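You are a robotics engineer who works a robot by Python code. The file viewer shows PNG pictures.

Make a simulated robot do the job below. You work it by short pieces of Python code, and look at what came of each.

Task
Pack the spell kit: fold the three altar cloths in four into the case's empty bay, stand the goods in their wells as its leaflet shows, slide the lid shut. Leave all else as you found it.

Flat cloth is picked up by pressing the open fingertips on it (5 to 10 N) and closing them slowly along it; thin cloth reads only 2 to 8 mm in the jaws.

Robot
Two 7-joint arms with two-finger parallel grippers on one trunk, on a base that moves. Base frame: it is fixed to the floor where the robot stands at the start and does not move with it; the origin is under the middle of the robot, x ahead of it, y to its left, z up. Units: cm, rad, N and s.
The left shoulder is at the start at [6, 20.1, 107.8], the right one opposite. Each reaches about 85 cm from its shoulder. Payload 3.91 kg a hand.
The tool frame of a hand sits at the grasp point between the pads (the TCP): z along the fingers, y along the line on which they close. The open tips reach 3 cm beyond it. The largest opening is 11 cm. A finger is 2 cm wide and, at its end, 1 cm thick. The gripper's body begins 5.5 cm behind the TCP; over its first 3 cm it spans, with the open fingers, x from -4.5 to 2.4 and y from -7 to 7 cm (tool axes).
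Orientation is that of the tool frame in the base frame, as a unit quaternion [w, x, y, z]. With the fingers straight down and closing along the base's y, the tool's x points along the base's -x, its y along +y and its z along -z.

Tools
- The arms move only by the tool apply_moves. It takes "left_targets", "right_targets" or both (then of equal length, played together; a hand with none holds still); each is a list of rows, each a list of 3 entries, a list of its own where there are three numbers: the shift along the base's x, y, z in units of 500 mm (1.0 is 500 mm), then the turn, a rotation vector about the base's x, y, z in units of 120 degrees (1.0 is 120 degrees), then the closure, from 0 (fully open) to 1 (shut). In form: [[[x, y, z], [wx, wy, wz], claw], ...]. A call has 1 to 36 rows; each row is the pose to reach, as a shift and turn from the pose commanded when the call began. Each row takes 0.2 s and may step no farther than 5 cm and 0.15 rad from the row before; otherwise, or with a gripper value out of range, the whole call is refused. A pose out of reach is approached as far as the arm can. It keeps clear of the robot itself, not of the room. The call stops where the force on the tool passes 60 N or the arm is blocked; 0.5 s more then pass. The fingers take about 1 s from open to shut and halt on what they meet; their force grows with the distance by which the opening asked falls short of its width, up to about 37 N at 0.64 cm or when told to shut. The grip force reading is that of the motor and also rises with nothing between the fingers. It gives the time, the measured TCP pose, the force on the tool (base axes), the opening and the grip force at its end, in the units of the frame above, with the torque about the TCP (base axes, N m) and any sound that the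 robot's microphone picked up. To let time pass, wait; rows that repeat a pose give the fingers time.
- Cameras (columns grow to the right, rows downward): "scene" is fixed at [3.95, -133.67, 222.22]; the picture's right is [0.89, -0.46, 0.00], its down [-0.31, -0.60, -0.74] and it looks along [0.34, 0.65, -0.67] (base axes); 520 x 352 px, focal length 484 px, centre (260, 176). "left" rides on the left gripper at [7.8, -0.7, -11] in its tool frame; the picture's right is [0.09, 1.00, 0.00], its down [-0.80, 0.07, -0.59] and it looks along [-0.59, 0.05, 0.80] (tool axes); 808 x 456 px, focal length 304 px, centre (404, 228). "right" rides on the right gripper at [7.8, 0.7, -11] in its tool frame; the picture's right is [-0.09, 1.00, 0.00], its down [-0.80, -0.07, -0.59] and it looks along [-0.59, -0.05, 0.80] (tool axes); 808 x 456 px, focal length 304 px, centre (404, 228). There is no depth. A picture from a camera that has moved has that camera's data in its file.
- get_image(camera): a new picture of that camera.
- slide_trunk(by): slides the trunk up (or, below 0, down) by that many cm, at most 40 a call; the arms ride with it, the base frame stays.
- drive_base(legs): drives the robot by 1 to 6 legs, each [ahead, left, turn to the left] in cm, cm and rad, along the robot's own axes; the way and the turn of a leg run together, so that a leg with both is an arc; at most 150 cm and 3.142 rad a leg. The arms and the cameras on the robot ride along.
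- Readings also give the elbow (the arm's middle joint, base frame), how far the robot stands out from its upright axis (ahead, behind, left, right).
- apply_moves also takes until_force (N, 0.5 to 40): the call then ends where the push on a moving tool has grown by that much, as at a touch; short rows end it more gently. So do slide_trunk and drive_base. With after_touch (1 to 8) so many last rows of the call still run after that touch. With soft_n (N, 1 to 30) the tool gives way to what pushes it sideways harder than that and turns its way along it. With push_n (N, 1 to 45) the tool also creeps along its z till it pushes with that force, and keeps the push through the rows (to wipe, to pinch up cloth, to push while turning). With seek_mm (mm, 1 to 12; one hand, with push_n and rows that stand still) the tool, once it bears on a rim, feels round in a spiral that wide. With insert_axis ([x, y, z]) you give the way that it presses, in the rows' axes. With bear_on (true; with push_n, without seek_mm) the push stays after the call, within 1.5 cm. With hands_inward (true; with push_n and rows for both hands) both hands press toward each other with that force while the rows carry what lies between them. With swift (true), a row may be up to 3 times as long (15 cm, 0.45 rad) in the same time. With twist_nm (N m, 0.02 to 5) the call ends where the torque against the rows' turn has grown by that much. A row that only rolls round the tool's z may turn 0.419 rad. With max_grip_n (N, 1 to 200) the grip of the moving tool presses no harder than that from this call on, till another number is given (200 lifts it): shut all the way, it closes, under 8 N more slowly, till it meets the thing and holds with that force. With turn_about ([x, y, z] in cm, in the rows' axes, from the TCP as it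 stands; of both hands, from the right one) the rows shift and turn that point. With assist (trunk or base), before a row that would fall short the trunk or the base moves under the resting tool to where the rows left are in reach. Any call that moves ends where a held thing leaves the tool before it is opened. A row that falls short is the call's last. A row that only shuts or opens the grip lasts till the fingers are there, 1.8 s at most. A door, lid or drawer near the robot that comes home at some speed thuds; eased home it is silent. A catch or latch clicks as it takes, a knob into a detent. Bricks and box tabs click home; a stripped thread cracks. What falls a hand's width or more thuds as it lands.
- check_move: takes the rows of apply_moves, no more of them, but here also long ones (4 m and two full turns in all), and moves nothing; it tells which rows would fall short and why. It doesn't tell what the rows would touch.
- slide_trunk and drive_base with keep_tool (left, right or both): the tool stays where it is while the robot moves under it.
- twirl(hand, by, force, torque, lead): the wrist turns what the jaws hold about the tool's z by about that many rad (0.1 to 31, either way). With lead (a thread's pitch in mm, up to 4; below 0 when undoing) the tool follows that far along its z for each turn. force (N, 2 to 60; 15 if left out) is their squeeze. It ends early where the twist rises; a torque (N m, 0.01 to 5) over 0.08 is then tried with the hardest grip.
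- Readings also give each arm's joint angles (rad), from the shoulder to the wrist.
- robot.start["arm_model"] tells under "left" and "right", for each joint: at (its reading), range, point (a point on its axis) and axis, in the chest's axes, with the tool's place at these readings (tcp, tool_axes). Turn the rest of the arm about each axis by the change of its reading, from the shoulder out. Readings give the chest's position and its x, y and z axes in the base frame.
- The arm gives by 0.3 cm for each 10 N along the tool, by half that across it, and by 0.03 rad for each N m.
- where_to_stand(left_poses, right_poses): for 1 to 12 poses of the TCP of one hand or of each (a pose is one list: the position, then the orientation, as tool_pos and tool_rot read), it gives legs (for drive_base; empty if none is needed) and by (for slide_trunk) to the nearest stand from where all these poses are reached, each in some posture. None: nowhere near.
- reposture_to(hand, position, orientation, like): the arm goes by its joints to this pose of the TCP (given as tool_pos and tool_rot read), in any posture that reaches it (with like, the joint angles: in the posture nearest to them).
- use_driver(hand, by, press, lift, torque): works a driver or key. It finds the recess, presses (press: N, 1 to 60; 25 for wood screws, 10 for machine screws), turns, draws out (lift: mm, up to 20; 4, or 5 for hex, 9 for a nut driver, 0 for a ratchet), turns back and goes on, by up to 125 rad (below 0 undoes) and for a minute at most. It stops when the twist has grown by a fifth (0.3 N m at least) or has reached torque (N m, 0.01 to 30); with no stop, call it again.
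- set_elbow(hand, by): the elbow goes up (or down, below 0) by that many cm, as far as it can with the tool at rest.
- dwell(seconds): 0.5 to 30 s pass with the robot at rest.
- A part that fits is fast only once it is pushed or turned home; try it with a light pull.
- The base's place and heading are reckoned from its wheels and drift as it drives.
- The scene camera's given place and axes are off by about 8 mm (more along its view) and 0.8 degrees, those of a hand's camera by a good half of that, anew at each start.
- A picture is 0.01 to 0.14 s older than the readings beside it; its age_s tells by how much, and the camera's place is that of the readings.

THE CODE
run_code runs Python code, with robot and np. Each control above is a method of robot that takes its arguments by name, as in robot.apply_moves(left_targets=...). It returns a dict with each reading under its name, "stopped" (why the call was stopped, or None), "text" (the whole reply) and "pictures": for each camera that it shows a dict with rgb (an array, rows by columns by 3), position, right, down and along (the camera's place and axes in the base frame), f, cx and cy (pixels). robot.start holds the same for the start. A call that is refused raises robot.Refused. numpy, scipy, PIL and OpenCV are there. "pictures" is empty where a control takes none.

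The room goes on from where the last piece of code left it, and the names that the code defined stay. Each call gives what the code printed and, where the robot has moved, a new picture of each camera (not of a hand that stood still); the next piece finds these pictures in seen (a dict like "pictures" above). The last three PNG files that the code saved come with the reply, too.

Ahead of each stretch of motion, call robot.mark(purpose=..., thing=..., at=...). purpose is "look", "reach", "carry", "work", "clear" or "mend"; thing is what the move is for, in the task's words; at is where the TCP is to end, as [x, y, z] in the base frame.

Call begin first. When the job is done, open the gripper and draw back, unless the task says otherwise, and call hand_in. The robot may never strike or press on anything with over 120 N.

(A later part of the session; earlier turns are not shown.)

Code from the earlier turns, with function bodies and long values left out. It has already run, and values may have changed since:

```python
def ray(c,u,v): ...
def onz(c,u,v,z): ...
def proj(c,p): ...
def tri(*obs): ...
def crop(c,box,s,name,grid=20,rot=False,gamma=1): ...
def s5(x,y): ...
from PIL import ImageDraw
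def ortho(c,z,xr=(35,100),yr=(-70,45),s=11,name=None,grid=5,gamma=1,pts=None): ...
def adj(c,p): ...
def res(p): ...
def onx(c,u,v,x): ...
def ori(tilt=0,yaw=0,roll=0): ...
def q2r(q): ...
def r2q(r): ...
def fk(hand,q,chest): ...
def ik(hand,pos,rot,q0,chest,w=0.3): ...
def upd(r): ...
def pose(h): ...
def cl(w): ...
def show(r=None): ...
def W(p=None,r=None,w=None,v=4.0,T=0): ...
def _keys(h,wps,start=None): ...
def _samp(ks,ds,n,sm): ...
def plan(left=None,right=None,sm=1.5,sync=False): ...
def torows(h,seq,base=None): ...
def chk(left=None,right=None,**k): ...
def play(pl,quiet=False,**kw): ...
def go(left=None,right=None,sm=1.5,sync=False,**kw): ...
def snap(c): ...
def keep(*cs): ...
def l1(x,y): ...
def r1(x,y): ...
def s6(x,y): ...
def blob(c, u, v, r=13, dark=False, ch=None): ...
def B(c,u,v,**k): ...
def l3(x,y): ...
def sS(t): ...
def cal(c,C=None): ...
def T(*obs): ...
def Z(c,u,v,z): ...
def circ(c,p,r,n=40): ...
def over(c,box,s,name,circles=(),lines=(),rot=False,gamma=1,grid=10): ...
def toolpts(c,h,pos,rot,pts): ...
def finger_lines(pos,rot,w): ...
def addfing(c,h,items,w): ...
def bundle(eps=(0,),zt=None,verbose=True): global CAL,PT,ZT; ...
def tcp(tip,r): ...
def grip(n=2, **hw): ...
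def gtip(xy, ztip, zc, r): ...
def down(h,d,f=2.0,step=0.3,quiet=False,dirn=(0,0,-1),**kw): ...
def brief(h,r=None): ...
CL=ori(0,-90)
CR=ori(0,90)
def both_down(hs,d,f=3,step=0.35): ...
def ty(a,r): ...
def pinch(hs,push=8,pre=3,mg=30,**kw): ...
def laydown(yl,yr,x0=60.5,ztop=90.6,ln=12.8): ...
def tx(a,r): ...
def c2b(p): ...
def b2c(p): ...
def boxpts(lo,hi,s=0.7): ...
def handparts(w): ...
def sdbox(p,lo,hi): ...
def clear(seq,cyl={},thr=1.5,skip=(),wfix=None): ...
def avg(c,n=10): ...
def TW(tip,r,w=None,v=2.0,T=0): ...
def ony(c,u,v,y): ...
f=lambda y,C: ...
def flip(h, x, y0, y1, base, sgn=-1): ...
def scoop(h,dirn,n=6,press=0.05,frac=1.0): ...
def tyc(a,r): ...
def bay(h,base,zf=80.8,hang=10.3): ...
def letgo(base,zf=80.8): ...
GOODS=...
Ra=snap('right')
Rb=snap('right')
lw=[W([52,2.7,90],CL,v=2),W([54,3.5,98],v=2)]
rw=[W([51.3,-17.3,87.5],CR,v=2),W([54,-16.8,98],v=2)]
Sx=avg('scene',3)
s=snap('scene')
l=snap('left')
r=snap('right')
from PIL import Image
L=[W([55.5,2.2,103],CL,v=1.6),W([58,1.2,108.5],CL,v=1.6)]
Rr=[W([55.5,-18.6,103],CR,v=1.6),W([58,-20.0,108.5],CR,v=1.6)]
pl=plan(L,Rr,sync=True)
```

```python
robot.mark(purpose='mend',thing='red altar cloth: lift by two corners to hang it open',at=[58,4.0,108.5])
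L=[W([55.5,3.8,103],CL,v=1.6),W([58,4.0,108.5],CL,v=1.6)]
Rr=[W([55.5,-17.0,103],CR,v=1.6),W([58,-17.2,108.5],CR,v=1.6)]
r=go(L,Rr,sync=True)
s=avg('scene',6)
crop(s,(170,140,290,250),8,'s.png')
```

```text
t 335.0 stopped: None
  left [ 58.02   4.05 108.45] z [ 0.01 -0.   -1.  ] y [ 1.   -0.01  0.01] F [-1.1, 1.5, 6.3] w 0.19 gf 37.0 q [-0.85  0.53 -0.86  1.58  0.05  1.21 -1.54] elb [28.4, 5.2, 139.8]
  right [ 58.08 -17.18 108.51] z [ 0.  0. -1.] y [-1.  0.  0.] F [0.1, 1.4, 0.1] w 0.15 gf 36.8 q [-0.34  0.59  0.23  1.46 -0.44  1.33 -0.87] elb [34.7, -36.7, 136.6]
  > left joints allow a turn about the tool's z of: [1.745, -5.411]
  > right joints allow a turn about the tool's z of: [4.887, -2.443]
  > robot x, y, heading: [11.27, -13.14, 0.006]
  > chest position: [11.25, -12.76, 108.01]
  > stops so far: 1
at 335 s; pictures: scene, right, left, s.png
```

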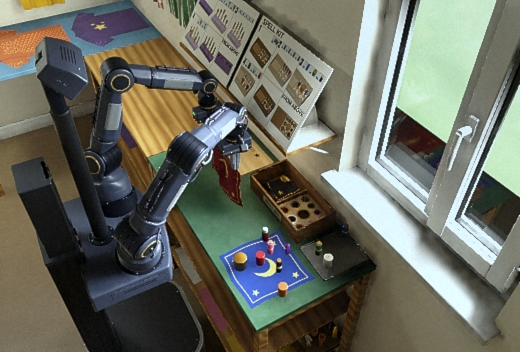

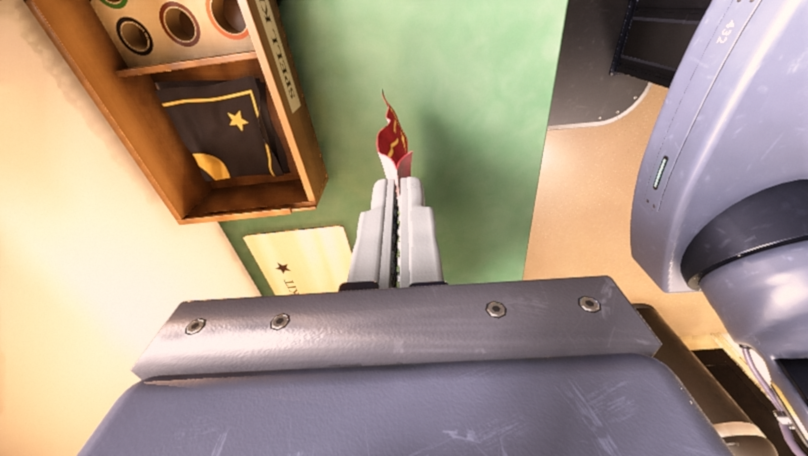

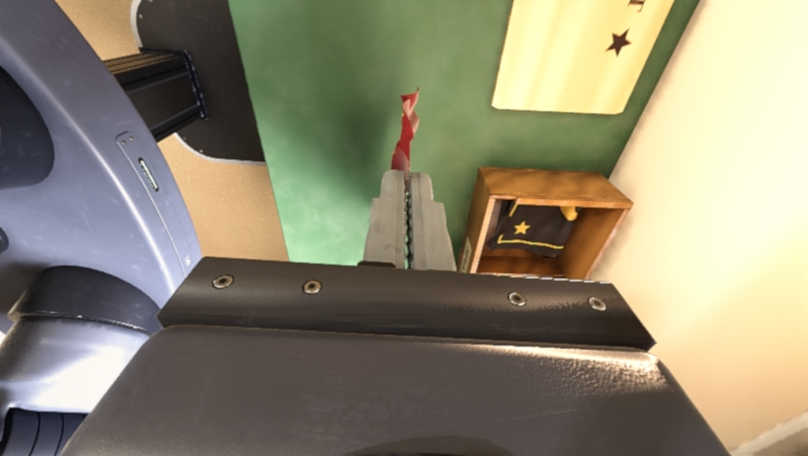

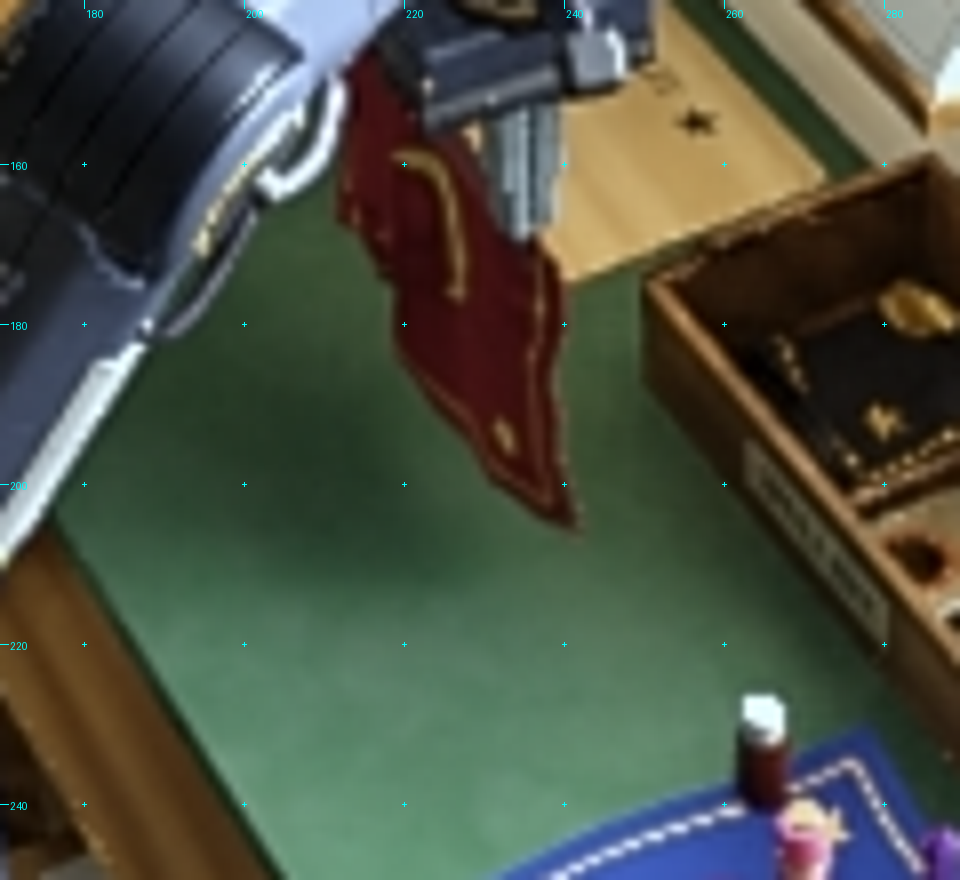

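```python
import cv2
l=avg('left',5); r_=avg('right',5)
crop(l,(350,70,460,200),7,'l.png',grid=20)
crop(r_,(340,70,450,200),7,'r.png',grid=20)
```

```text
at 337 s; pictures: l.png, r.png
```

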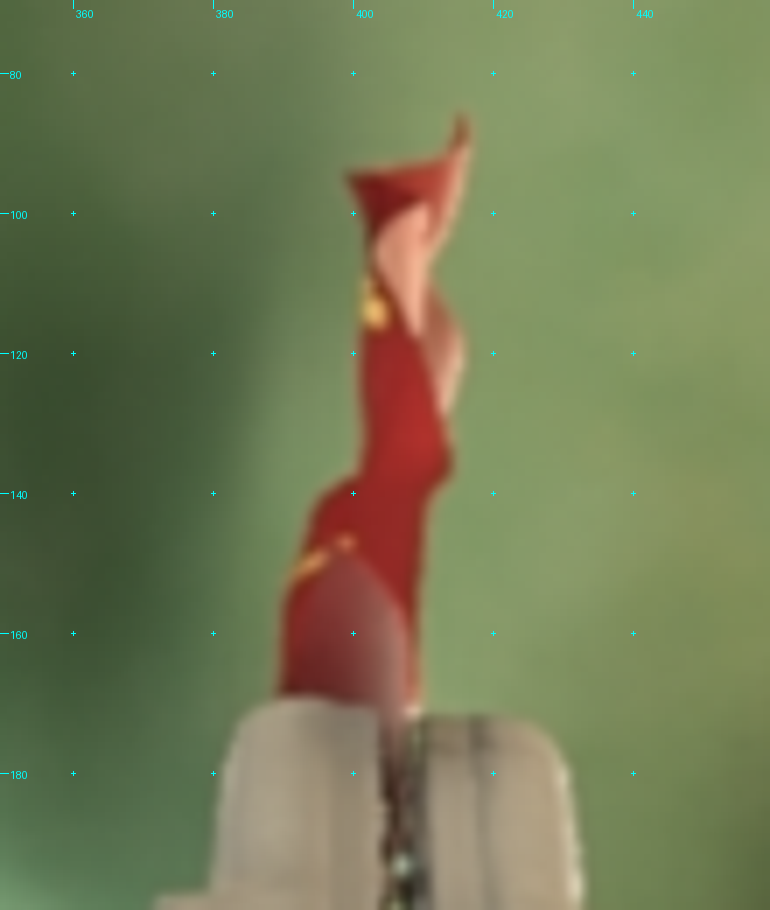

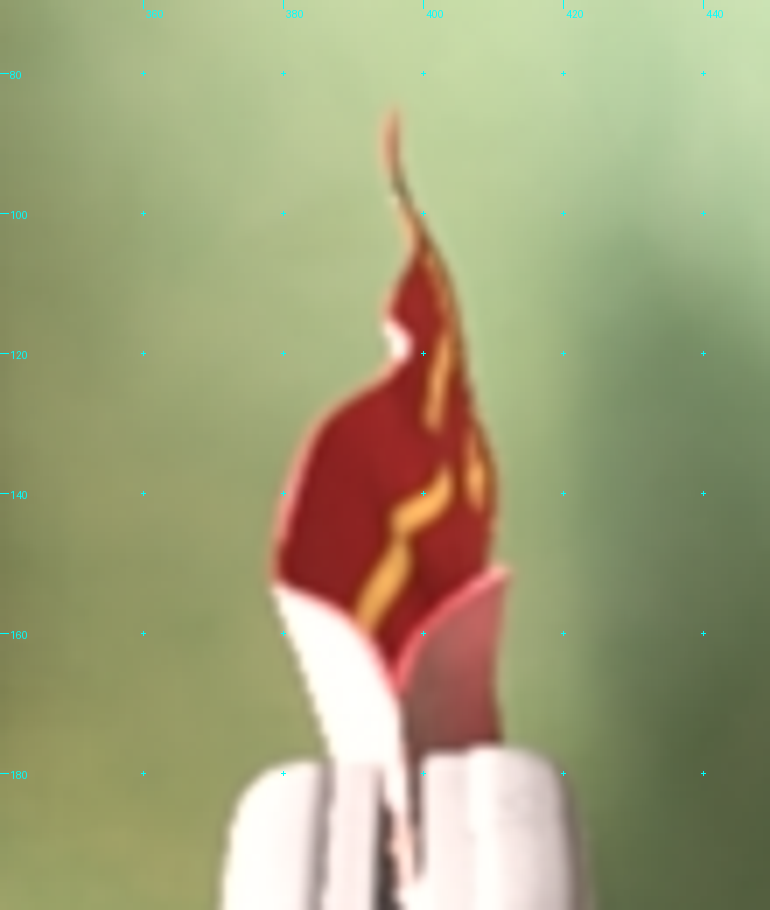

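```python
def onx(c,u,v,x):
    c=cal(c); d=c['along']+c['right']*(u-c['cx'])/c['f']+c['down']*(v-c['cy'])/c['f']; return (c['position']+d*(x-c['position'][0])/d[0]).round(2)
print('right corner',T((s,242,206),(r_,396,84)))
print('left lowest',T((s,212,167),(l,415.5,86)), T((s,212,167),(l,399,95)))
for uv in [(242,206),(219,183),(219,176),(212,167),(212,158),(213,148),(240,175),(233,194)]: print(uv,onx(s,*uv,58.3))
def orthox(c,x,yr,zr,sc,name,gamma=1):
    c=cal(c); ys=np.arange(yr[1],yr[0],-1/sc); zs=np.arange(zr[1],zr[0],-1/sc); Zz,Y=np.meshgrid(zs,ys,indexing='ij')
    p=np.stack([np.full_like(Y,x),Y,Zz],-1).reshape(-1,3); uv=proj(c,p).reshape(Y.shape+(2,)).astype(np.float32)
    out=cv2.remap((255*(c['rgb']/255.)**gamma).astype(np.uint8),uv[...,0],uv[...,1],cv2.INTER_CUBIC); im=Image.fromarray(out); d=ImageDraw.Draw(im)
    for z in np.arange(np.ceil(zr[0]/5)*5,zr[1],5):
        d.text((0,(zr[1]-z)*sc),'%g'%z,fill=(0,255,255))
        for y in np.arange(np.ceil(yr[0]/5)*5,yr[1],5):
            a,b=(yr[1]-y)*sc,(zr[1]-z)*sc; d.line([a-2,b,a+2,b],fill=(0,255,255)); d.line([a,b-2,a,b+2],fill=(0,255,255)); d.text((a,0),'%g'%y,fill=(0,255,255))
    im.save(name)
orthox(s,58.3,(-25,12),(76,112),20,'s.png',.6)
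```

```text
right corner (array([ 58.84, -19.05,  86.41]), [0.48, 0.48])
left lowest (array([58.59,  5.53, 87.06]), [0.49, 0.49]) (array([57.58,  4.6 , 88.06]), [0.12, 0.12])
(242, 206) [ 58.3  -21.26  88.73]
(219, 183) [58.3  -0.22 82.71]
(219, 176) [58.3  -0.77 87.16]
(212, 167) [58.3   6.12 86.55]
(212, 158) [58.3   5.27 92.19]
(213, 148) [58.3   3.31 98.97]
(240, 175) [ 58.3  -20.38 104.07]
(233, 194) [ 58.3  -13.61  88.3 ]
at 337 s; pictures: s.png
```

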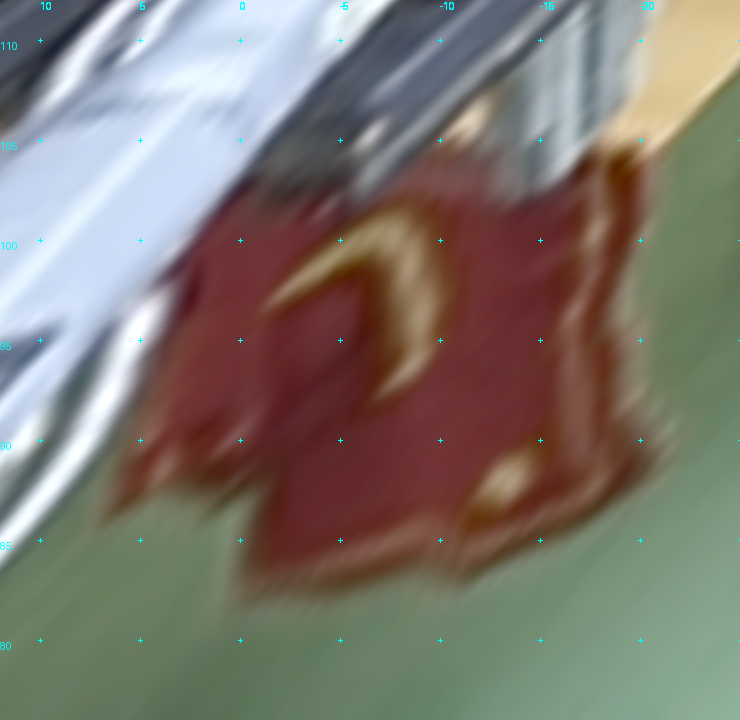

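```python
yl,yr=3.9,-17.0
L=[TW([65,yl,105],ty(28,CL),v=2),TW([64.6,yl,101.5],ty(32,CL),v=1.5),TW([58,yl,94.5],ty(32,CL),v=1.6),TW([50,yl,86.5],ty(32,CL),v=1.6),TW([44.5,yl,82],ty(32,CL),v=1.5),TW([40,yl,81.3],ty(32,CL),v=1.5)]
Rr=[TW([65,yr,101.3],ty(28,CR),v=2),TW([64.6,yr,97.7],ty(32,CR),v=1.5),TW([58.5,yr,91.2],ty(32,CR),v=1.6),TW([52,yr,85],ty(32,CR),v=1.6),TW([48,yr,82.2],ty(30,CR),v=1.5),TW([43.5,yr,82],ty(28,CR),v=1.5)]
chk(left=L,right=Rr,sync=True)
pl=plan(L,Rr,sync=True)
print(clear(pl['left']),clear(pl['right'],GOODS))
print(GOODS)
```

```text
29 rows: left hand would fall short: row 27, 28, 29 (row 27: joint 4 at its end (1 is at the shoulder); short by 1.7 cm and 0.0 rad; the last pose is in reach with the trunk moved by -20.0 cm; with assist the robot looks for a place from which the rows are in reach)
{('fing', 'table'): (0.74, 28)} {('fing', 'table'): (1.48, 28)}
{'brown': (array([ 61.6 , -32.8 ,  85.96]), 1.3, np.float64(85.96)), 'pink': (array([ 60.45, -39.26,  85.77]), 1.2000000000000002, np.float64(85.77)), 'red': (array([ 54.9 , -41.46,  84.59]), 1.7000000000000002, np.float64(85.19)), 'black': (array([ 59.09, -47.68,  85.87]), 1.2000000000000002, np.float64(85.87)), 'orange': (array([ 55.27, -56.45,  84.74]), 1.7000000000000002, np.float64(85.33999999999999)), 'tin': (array([ 47.95, -39.61,  84.88]), 2.35, np.float64(84.88)), 'crystal': (array([ 65.68, -42.61,  85.3 ]), 0.95, np.float64(85.3))}
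at 337 s; pictures: scene
```

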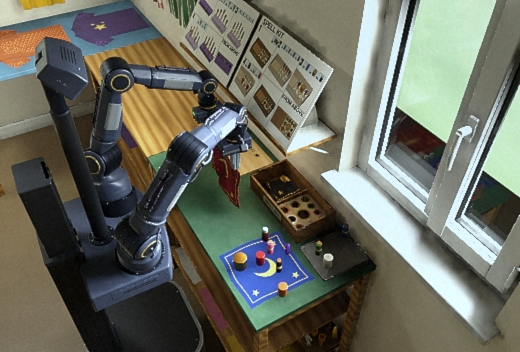

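```python
L=[TW([65,yl,105],ty(28,CL),v=2),TW([64.6,yl,101.5],ty(32,CL),v=1.5),TW([58,yl,94.5],ty(32,CL),v=1.6),TW([50,yl,86.5],ty(30,CL),v=1.6),TW([44.5,yl,82],ty(22,CL),v=1.5),TW([40,yl,81.2],ty(12,CL),v=1.5)]
Rr=[TW([65,yr,101.3],ty(28,CR),v=2),TW([64.6,yr,97.7],ty(32,CR),v=1.5),TW([58.5,yr,91.2],ty(32,CR),v=1.6),TW([52,yr,85],ty(30,CR),v=1.6),TW([48,yr,82.4],ty(24,CR),v=1.5),TW([43.5,yr,82.4],ty(16,CR),v=1.5)]
chk(left=L,right=Rr,sync=True)
chk(left=L+[TW([36.5,yl,81.2],ty(3,CL),v=1.5)],right=Rr+[TW([39.5,yr,83.4],ty(5,CR),v=1.5)],sync=True)
```

```text
28 rows: every row is in reach
31 rows: every row is in reach
at 337 s; pictures: scene
```

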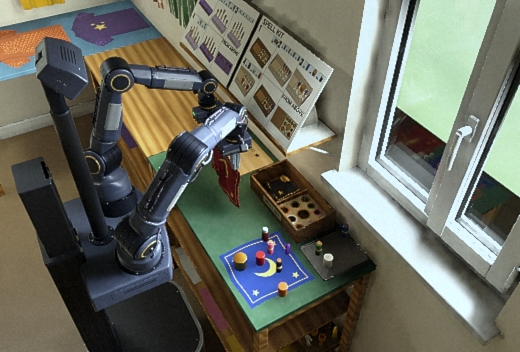

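```python
robot.mark(purpose='mend',thing='red altar cloth: lay it flat again',at=[39.5,yl,84.1])
r=go(L,Rr,sync=True)
s=avg('scene',6)
crop(s,(160,130,290,250),7,'s.png')
```

```text
t 342.6 stopped: None
  left [39.32  3.87 84.22] z [ 0.21 -0.   -0.98] y [0.98 0.   0.21] F [-0.5, 1.6, 5.9] w 0.19 gf 37.3 q [-0.64  0.78 -0.57  2.57 -0.02 -0.25 -1.35] elb [36.0, 2.3, 135.5]
  right [ 42.63 -17.    85.31] z [ 0.28 -0.   -0.96] y [-0.96  0.   -0.28] F [0.0, 0.4, 0.1] w 0.15 gf 37.2 q [-0.77  0.83 -0.17  2.34 -1.69  0.33  0.73] elb [35.0, -24.4, 135.3]
  > left joints allow a turn about the tool's z of: [2.618, -5.934]
  > right joints allow a turn about the tool's z of: [2.269, -4.887]
  > robot x, y, heading: [11.27, -13.14, 0.006]
  > chest position: [11.18, -12.73, 107.97]
  > stops so far: 1
at 343 s; pictures: scene, right, left, s.png
```

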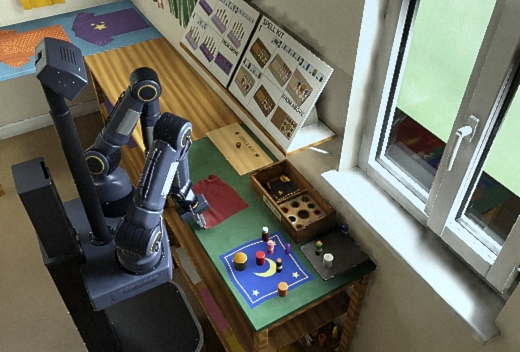

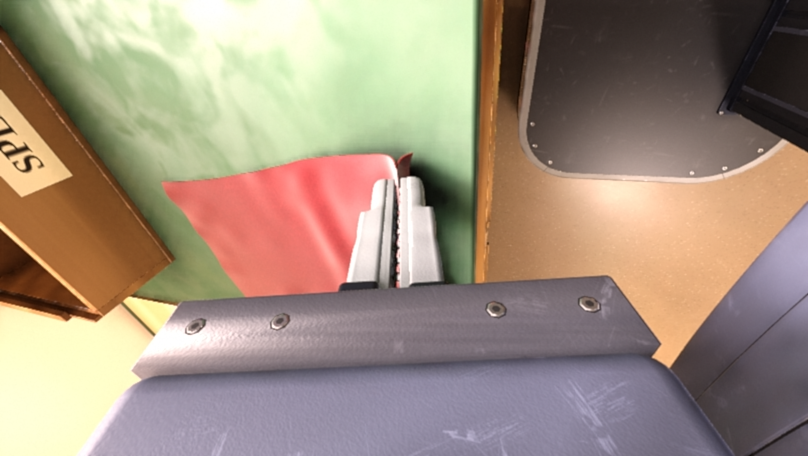

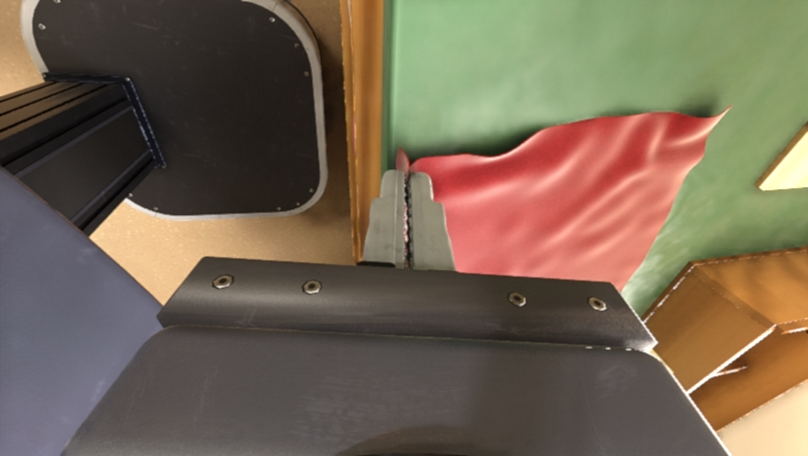

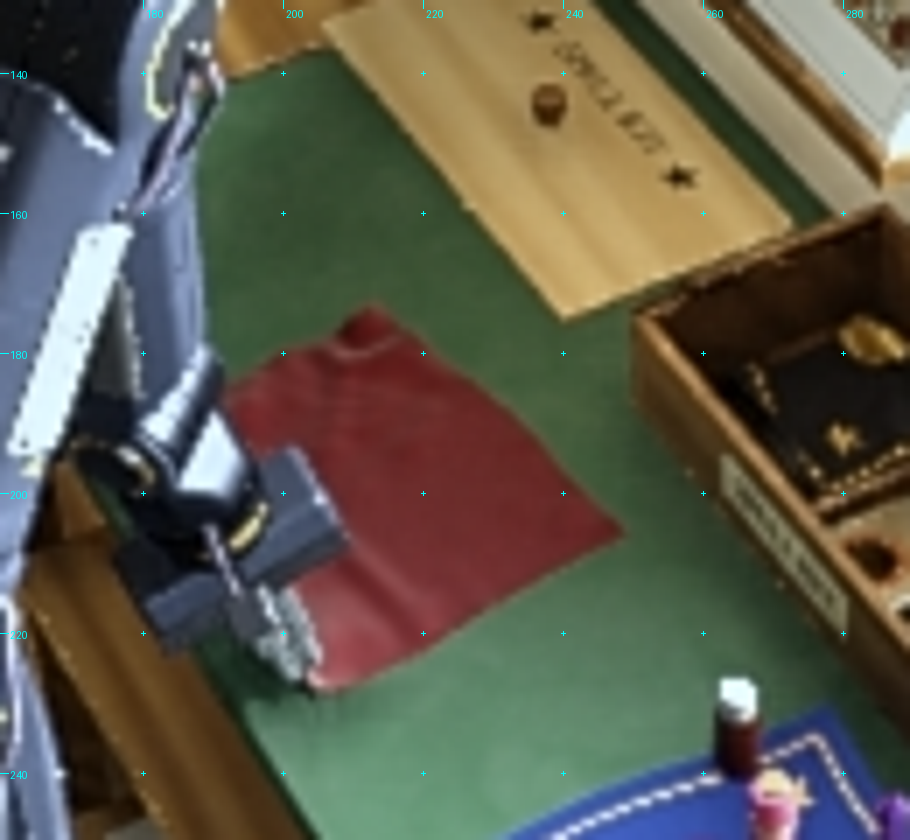

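```python
l=avg('left',4); r_=avg('right',4)
a=ortho(cal(l),80.1,(35,72),(-24,14),20,'a.png')
b=ortho(cal(r_),80.1,(35,72),(-24,14),20,'b.png')
c=ortho(cal(s),80.1,(35,72),(-24,14),20,'c.png',gamma=.7)
Image.fromarray(np.hstack([np.array(Image.open(n)) for n in('a.png','b.png')])).save('ab.png')
Image.open('c.png').save('c.png')
crop(r_,(350,120,450,220),8,'r.png',grid=20,gamma=.7)
```

```text
at 343 s; pictures: ab.png, c.png, r.png
```

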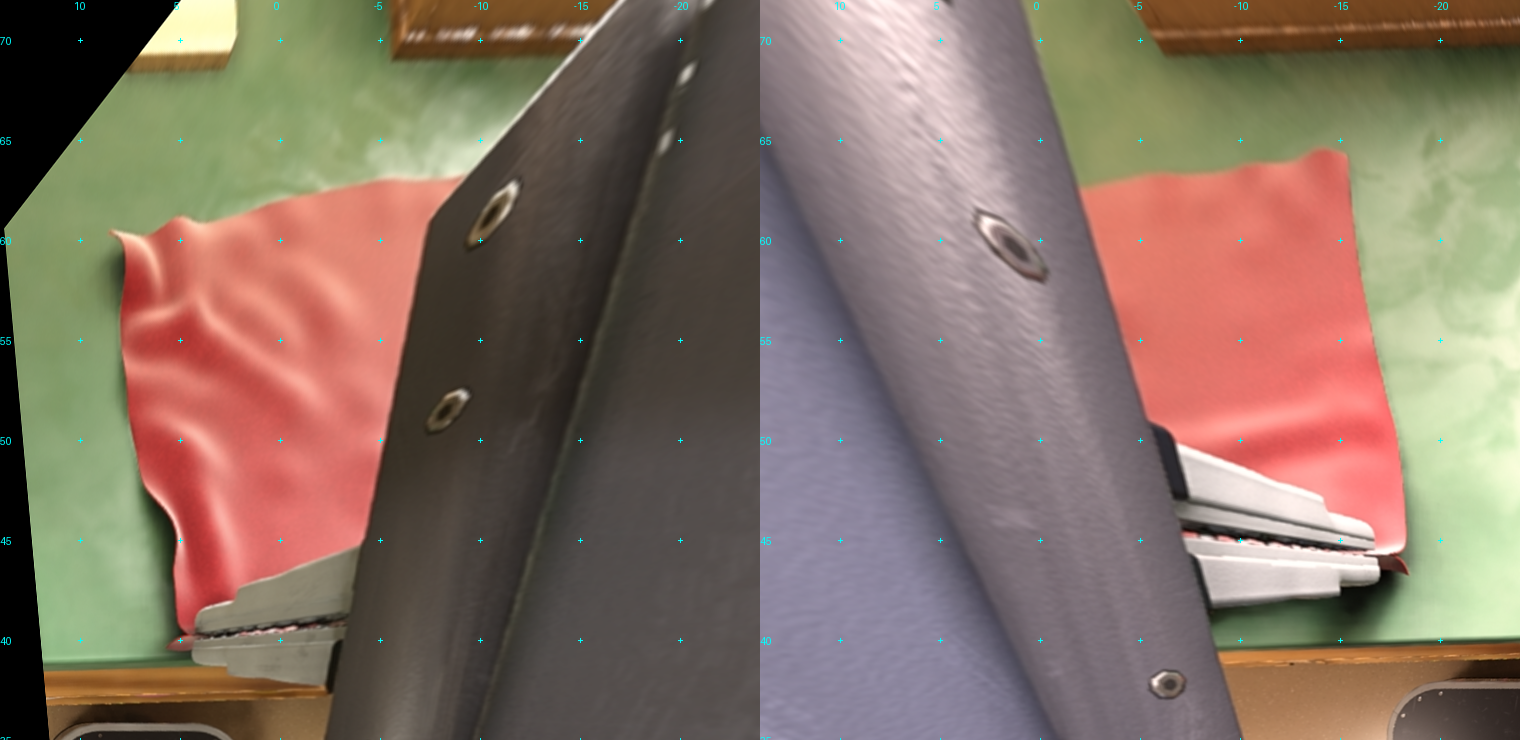

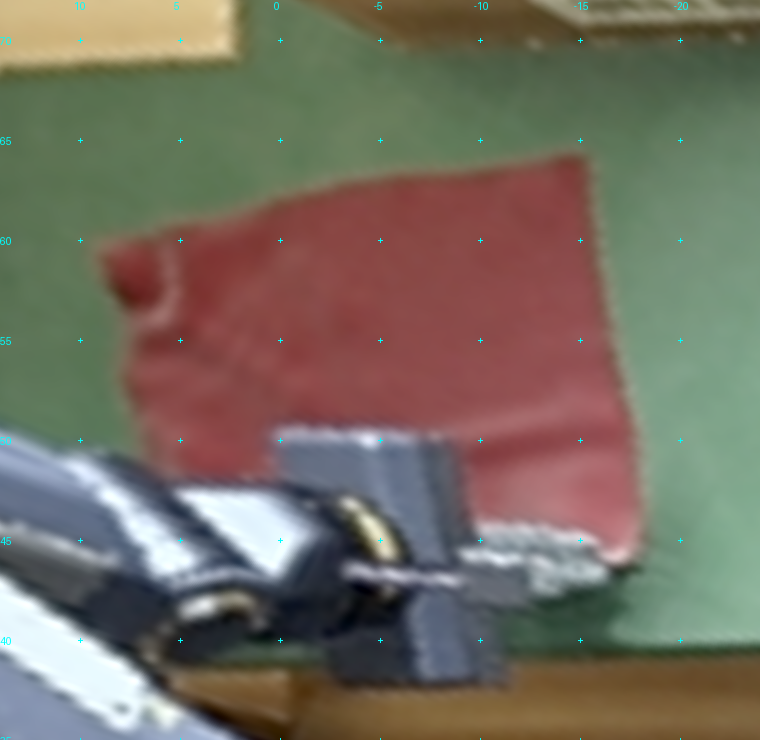

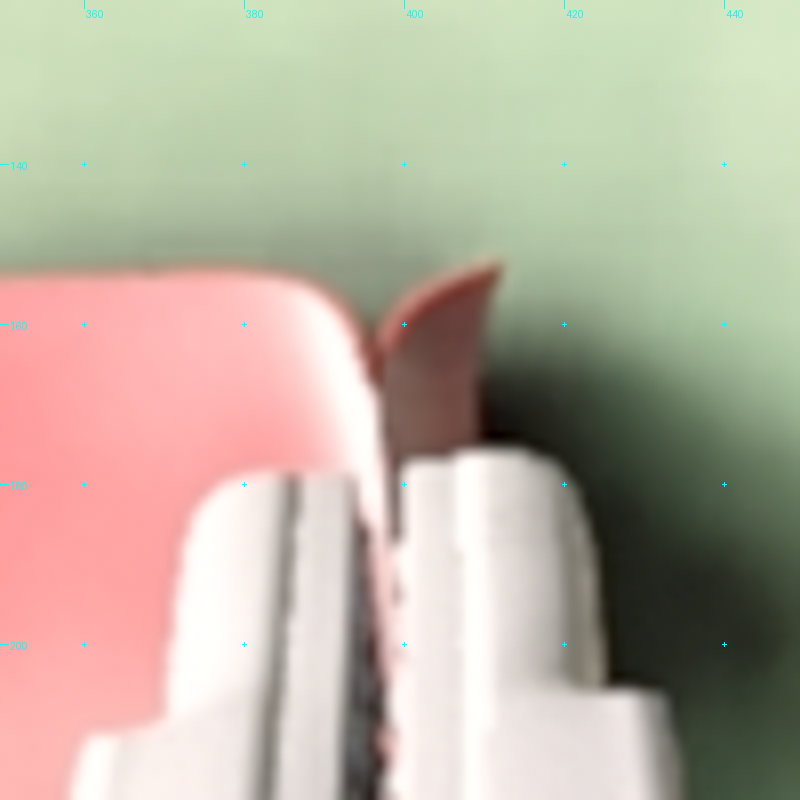

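```python
robot.mark(purpose='clear',thing='red altar cloth: let go of the corners',at=[43.3,yr,86.5])
L=[TW([40.4,yl,80.6],ty(6,CL),v=1),TW([40.3,yl,80.55],ty(4,CL),2.6,T=3),TW([40.3,yl,84],ty(4,CL),2.6,v=1.5)]
Rr=[TW([44.2,yr,80.55],ty(4,CR),v=1),TW([43.2,yr,80.45],ty(2,CR),3.8,T=4),TW([43.2,yr,84],ty(2,CR),3.8,v=1.5)]
r=go(L,Rr,sync=True,sm=1.0)
l=avg('left',3); r_=avg('right',3)
a=ortho(cal(l),80.1,(35,72),(-24,14),20,'a.png')
b=ortho(cal(r_),80.1,(35,72),(-24,14),20,'b.png')
Image.fromarray(np.hstack([np.array(Image.open(n)) for n in('a.png','b.png')])).save('ab.png')
```

```text
t 345.1 stopped: None
  left [40.1   3.93 86.98] z [ 0.07  0.   -1.  ] y [1.   0.   0.07] F [-1.1, 2.6, 6.4] w 2.54 gf 0.2 q [-0.7   0.63 -0.62  2.47 -0.07  0.13 -1.34] elb [32.2, 4.8, 138.1]
  right [ 43.01 -17.07  86.97] z [ 0.04 -0.   -1.  ] y [-1.   -0.   -0.04] F [0.0, 0.0, 0.1] w 3.66 gf 0.1 q [-0.39  0.76  0.17  2.2  -0.95  0.55 -0.16] elb [38.5, -33.1, 134.1]
  > left joints allow a turn about the tool's z of: [2.793, -5.76]
  > right joints allow a turn about the tool's z of: [5.061, -3.142]
  > robot x, y, heading: [11.27, -13.14, 0.006]
  > chest position: [11.2, -12.76, 107.96]
  > stops so far: 1
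at 345 s; pictures: scene, right, left, a.png, b.png, ab.png
```

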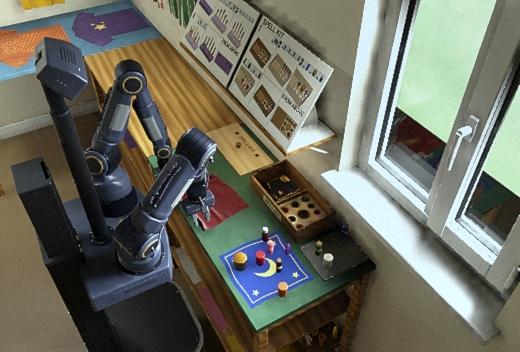

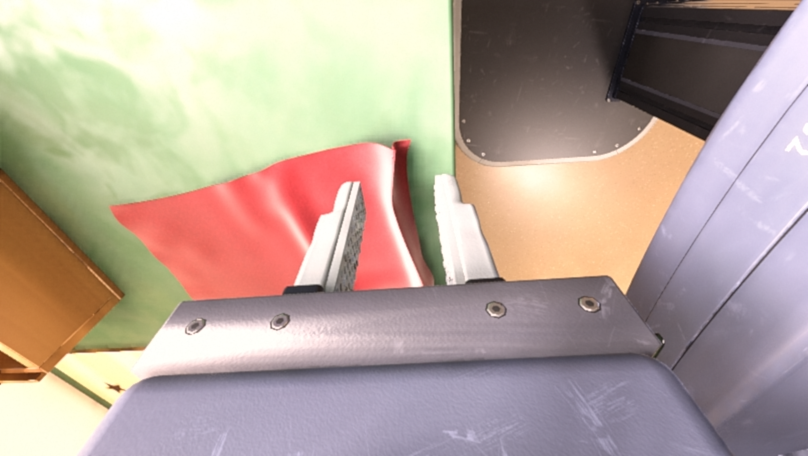

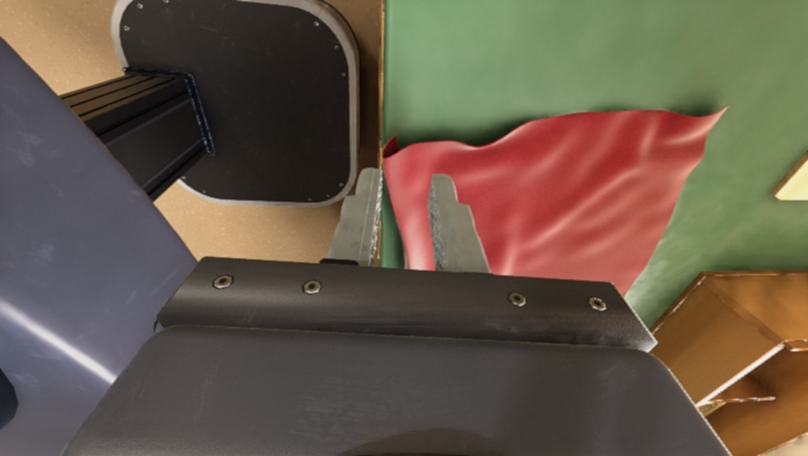

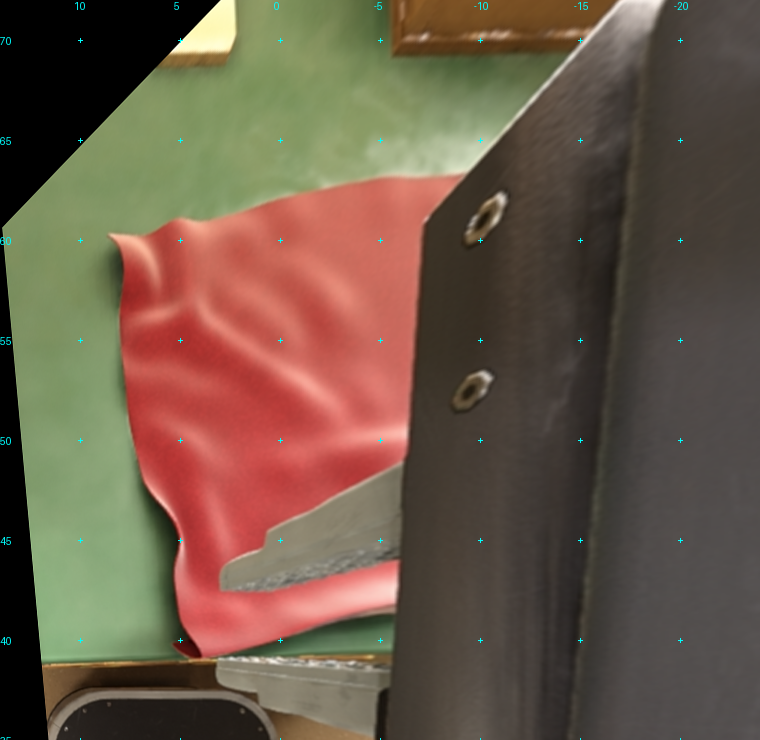

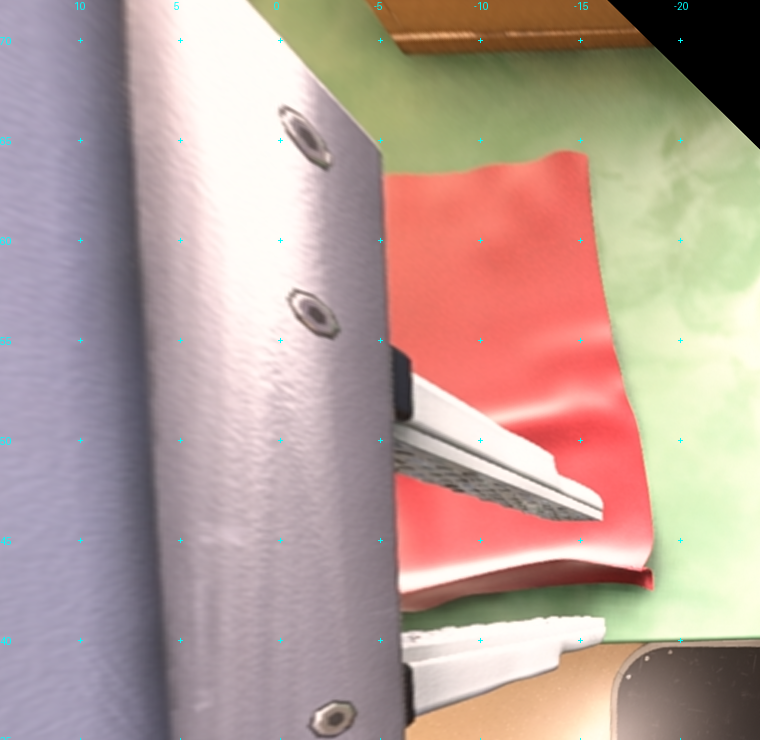

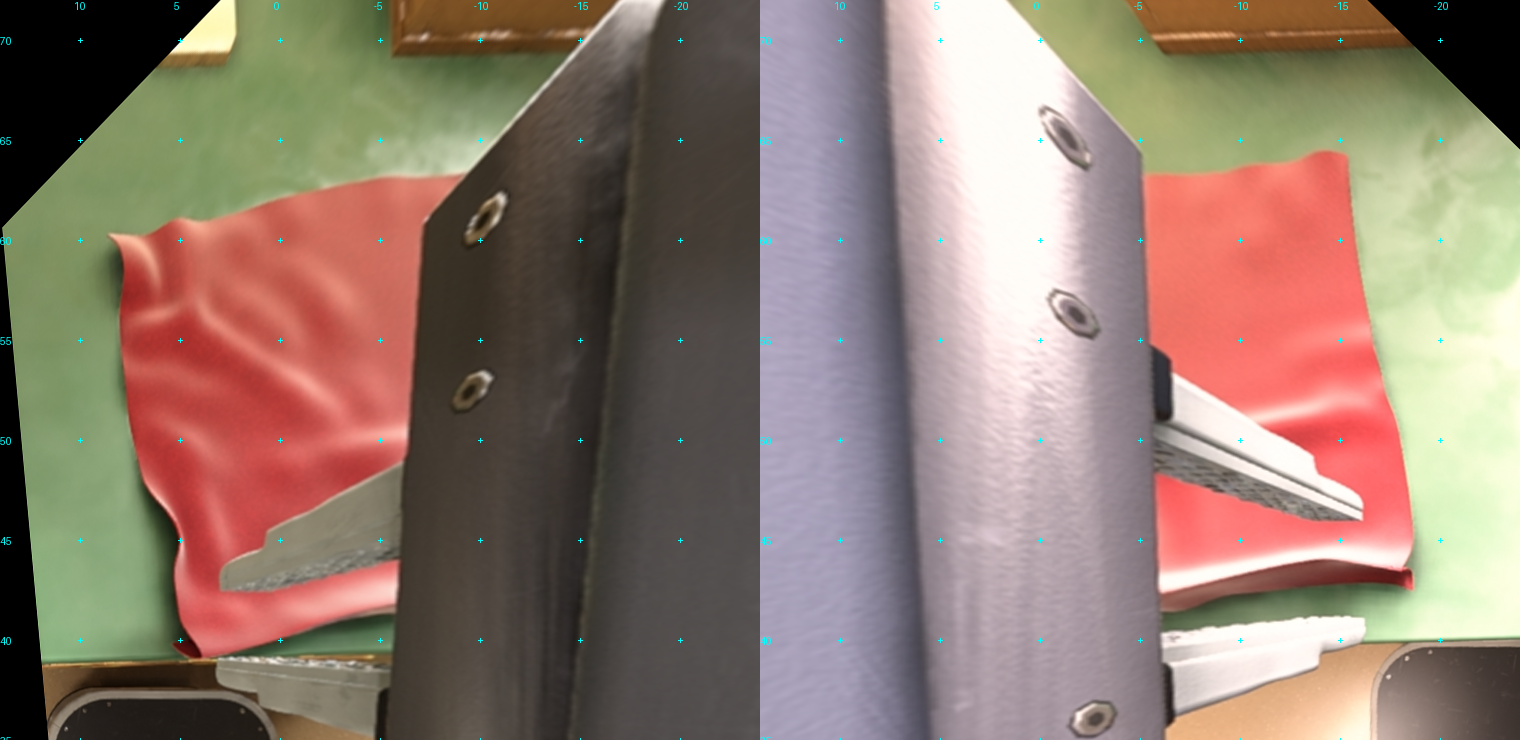

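```python
crop(l,(350,110,500,290),5,'l.png',grid=20,gamma=.6)
crop(r_,(330,120,480,300),5,'r.png',grid=20,gamma=.7)
s=avg('scene',6); crop(s,(170,160,260,240),10,'s.png',gamma=.7)
```

```text
at 345 s; pictures: l.png, r.png, s.png
```

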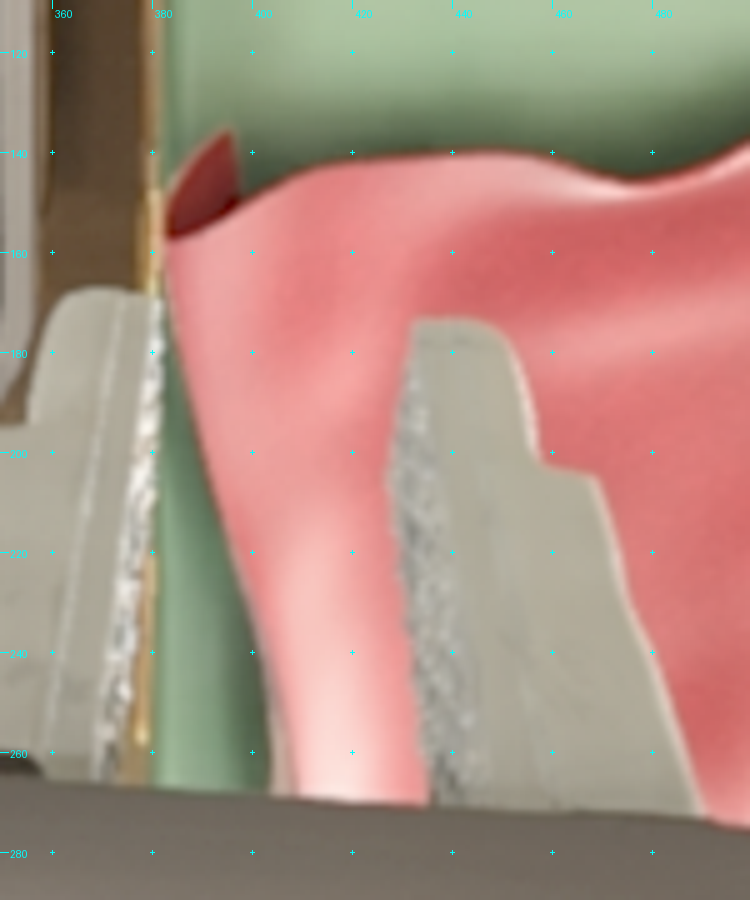

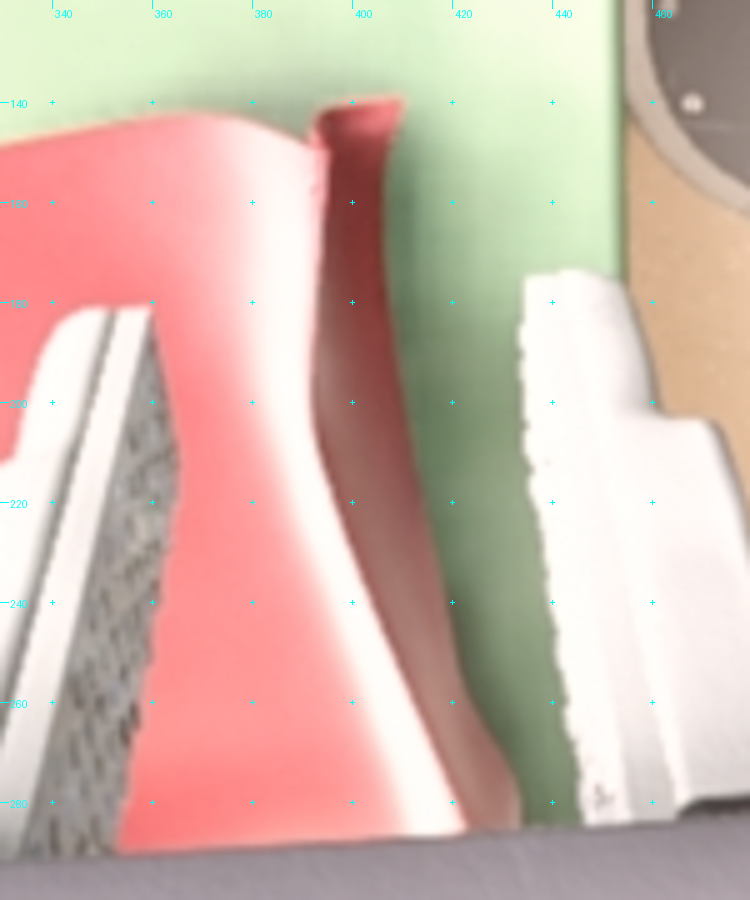

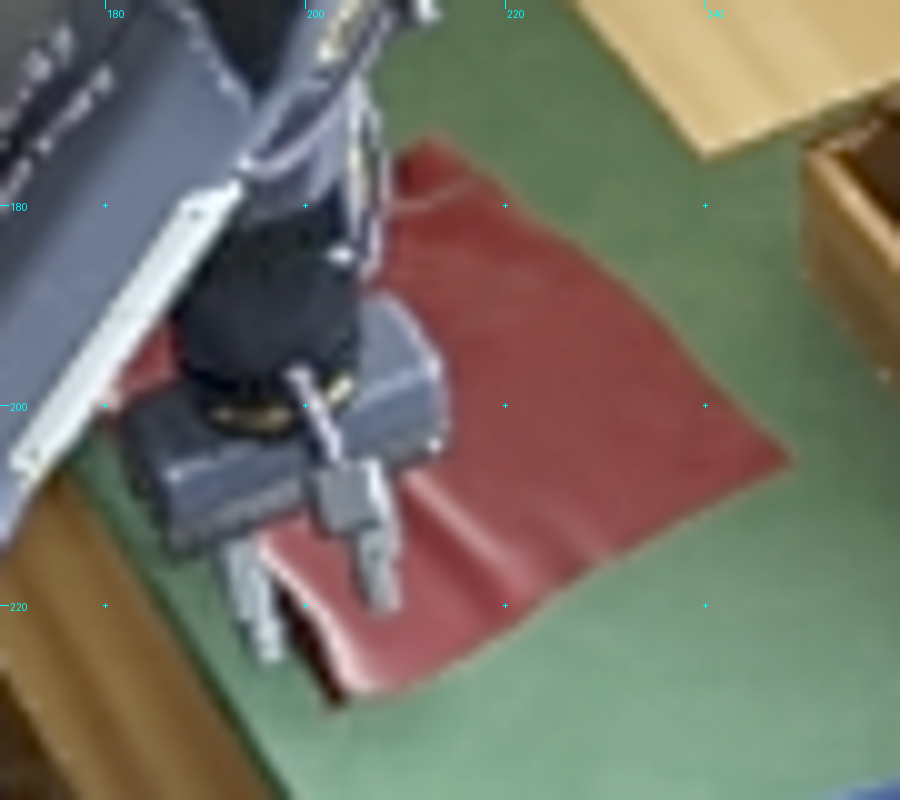

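```python
robot.mark(purpose='mend',thing='red altar cloth: press the hem flat',at=[45.3,-16.2,83.15])
L=[TW([39.3,3.2,83],ty(3,CL),0.0,T=4),TW([39.5,3.2,81.6],ty(2,CL),v=.8),TW([40.5,3.3,81.0],ty(1,CL),v=.6),TW([41.2,3.4,80.4],CL,v=.6)]
Rr=[TW([43.5,-16.4,83.2],ty(2,CR),0.0,T=4),TW([43.7,-16.4,81.8],ty(1,CR),v=.8),TW([44.6,-16.3,81.1],CR,v=.6),TW([45.3,-16.2,80.4],CR,v=.6)]
r=go(L,Rr,sync=True,sm=1.0,quiet=True,max_grip_n=15)
r=both_down(('left','right'),0.6,f=3,step=.2); show(r)
```

```text
t 349.0 stopped: stopped in row 2 (right hand): the force on the tool changed by as much as was asked; the commanded pose now lies on the row's line, as far along as the tool got
  left [41.18  3.37 83.47] z [-0.01  0.   -1.  ] y [ 1.    0.   -0.01] F [-0.1, -0.1, 1.1] w 0.19 gf 15.3 q [-0.54  0.77 -0.49  2.36 -0.06  0.15 -1.35] elb [37.2, 4.3, 134.9]
  right [ 45.32 -16.2   83.7 ] z [-0.01  0.01 -1.  ] y [-1.   -0.    0.01] F [-1.5, -0.4, 3.8] w 0.19 gf 14.7 q [-0.33  0.89  0.16  2.08 -0.94  0.55 -0.23] elb [41.9, -32.3, 130.8]
  > left joints allow a turn about the tool's z of: [2.793, -5.585]
  > right joints allow a turn about the tool's z of: [5.061, -2.967]
  > robot x, y, heading: [11.29, -13.14, 0.006]
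  > chest position: [11.2, -12.75, 107.95]
  > stops so far: 1
  > stopped in row 2 (right hand): the force on the tool changed by as much as was asked; the commanded pose now lies on the row's line, as far along as the tool got
at 349 s; pictures: scene, right, left
```

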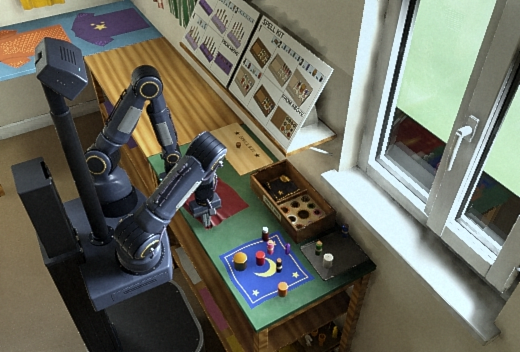

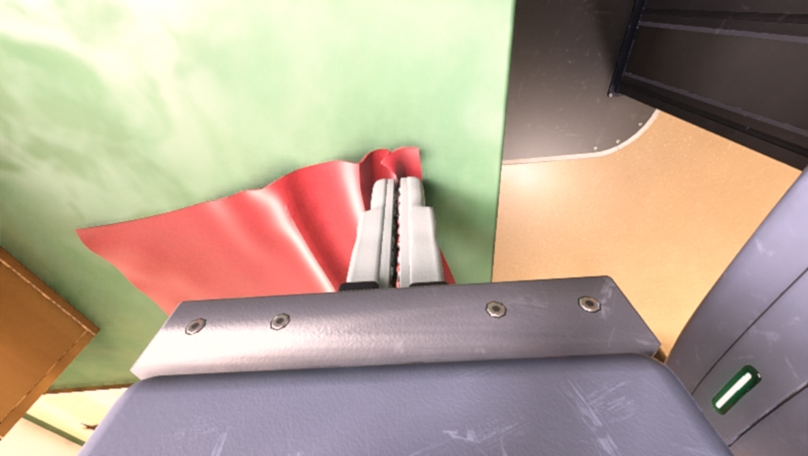

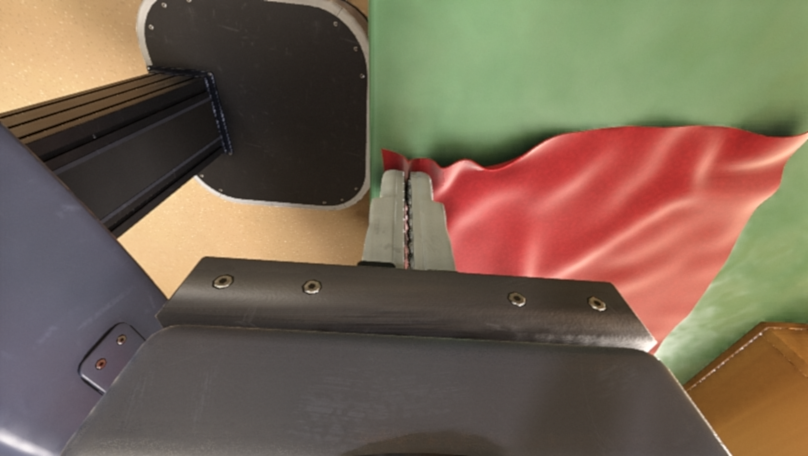

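```python
robot.mark(purpose='mend',thing='red altar cloth: stretch the pleats flat',at=[46.2,-16.5,84.6])
L=[TW([41.2,3.4,82.0],CL,0.0,v=1),TW([41.9,3.6,82.2],CL,3.0,T=3)]
Rr=[TW([45.3,-16.2,82.2],CR,0.0,v=1),TW([46.0,-16.4,82.4],CR,3.0,T=3)]
r=go(L,Rr,sync=True,sm=1.0,max_grip_n=200)
l=avg('left',3); r_=avg('right',3)
a=ortho(cal(l),80.1,(36,56),(-5,12),40,'a.png',grid=2,gamma=.8)
b=ortho(cal(r_),80.1,(36,56),(-24,-7),40,'b.png',grid=2)
Image.fromarray(np.hstack([np.array(Image.open(n)) for n in('a.png','b.png')])).save('ab.png')
import os; os.remove('a.png'); os.remove('b.png')
```

```text
t 350.7 stopped: None
  left [41.93  3.64 85.22] z [ 0.01 -0.   -1.  ] y [1.   0.   0.01] F [0.2, 0.4, 0.0] w 2.98 gf 0.0 q [-0.58  0.7  -0.53  2.36 -0.08  0.19 -1.34] elb [35.3, 5.0, 136.3]
  right [ 46.04 -16.37  85.32] z [ 0.01  0.   -1.  ] y [-1.   -0.   -0.01] F [-0.1, -0.1, -0.1] w 2.94 gf 0.1 q [-0.32  0.84  0.18  2.08 -0.92  0.58 -0.26] elb [41.0, -33.1, 131.9]
  > left joints allow a turn about the tool's z of: [2.618, -5.585]
  > right joints allow a turn about the tool's z of: [5.061, -2.967]
  > robot x, y, heading: [11.27, -13.14, 0.006]
  > chest position: [11.21, -12.75, 107.97]
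  > stops so far: 1
at 351 s; pictures: scene, right, left, ab.png
```

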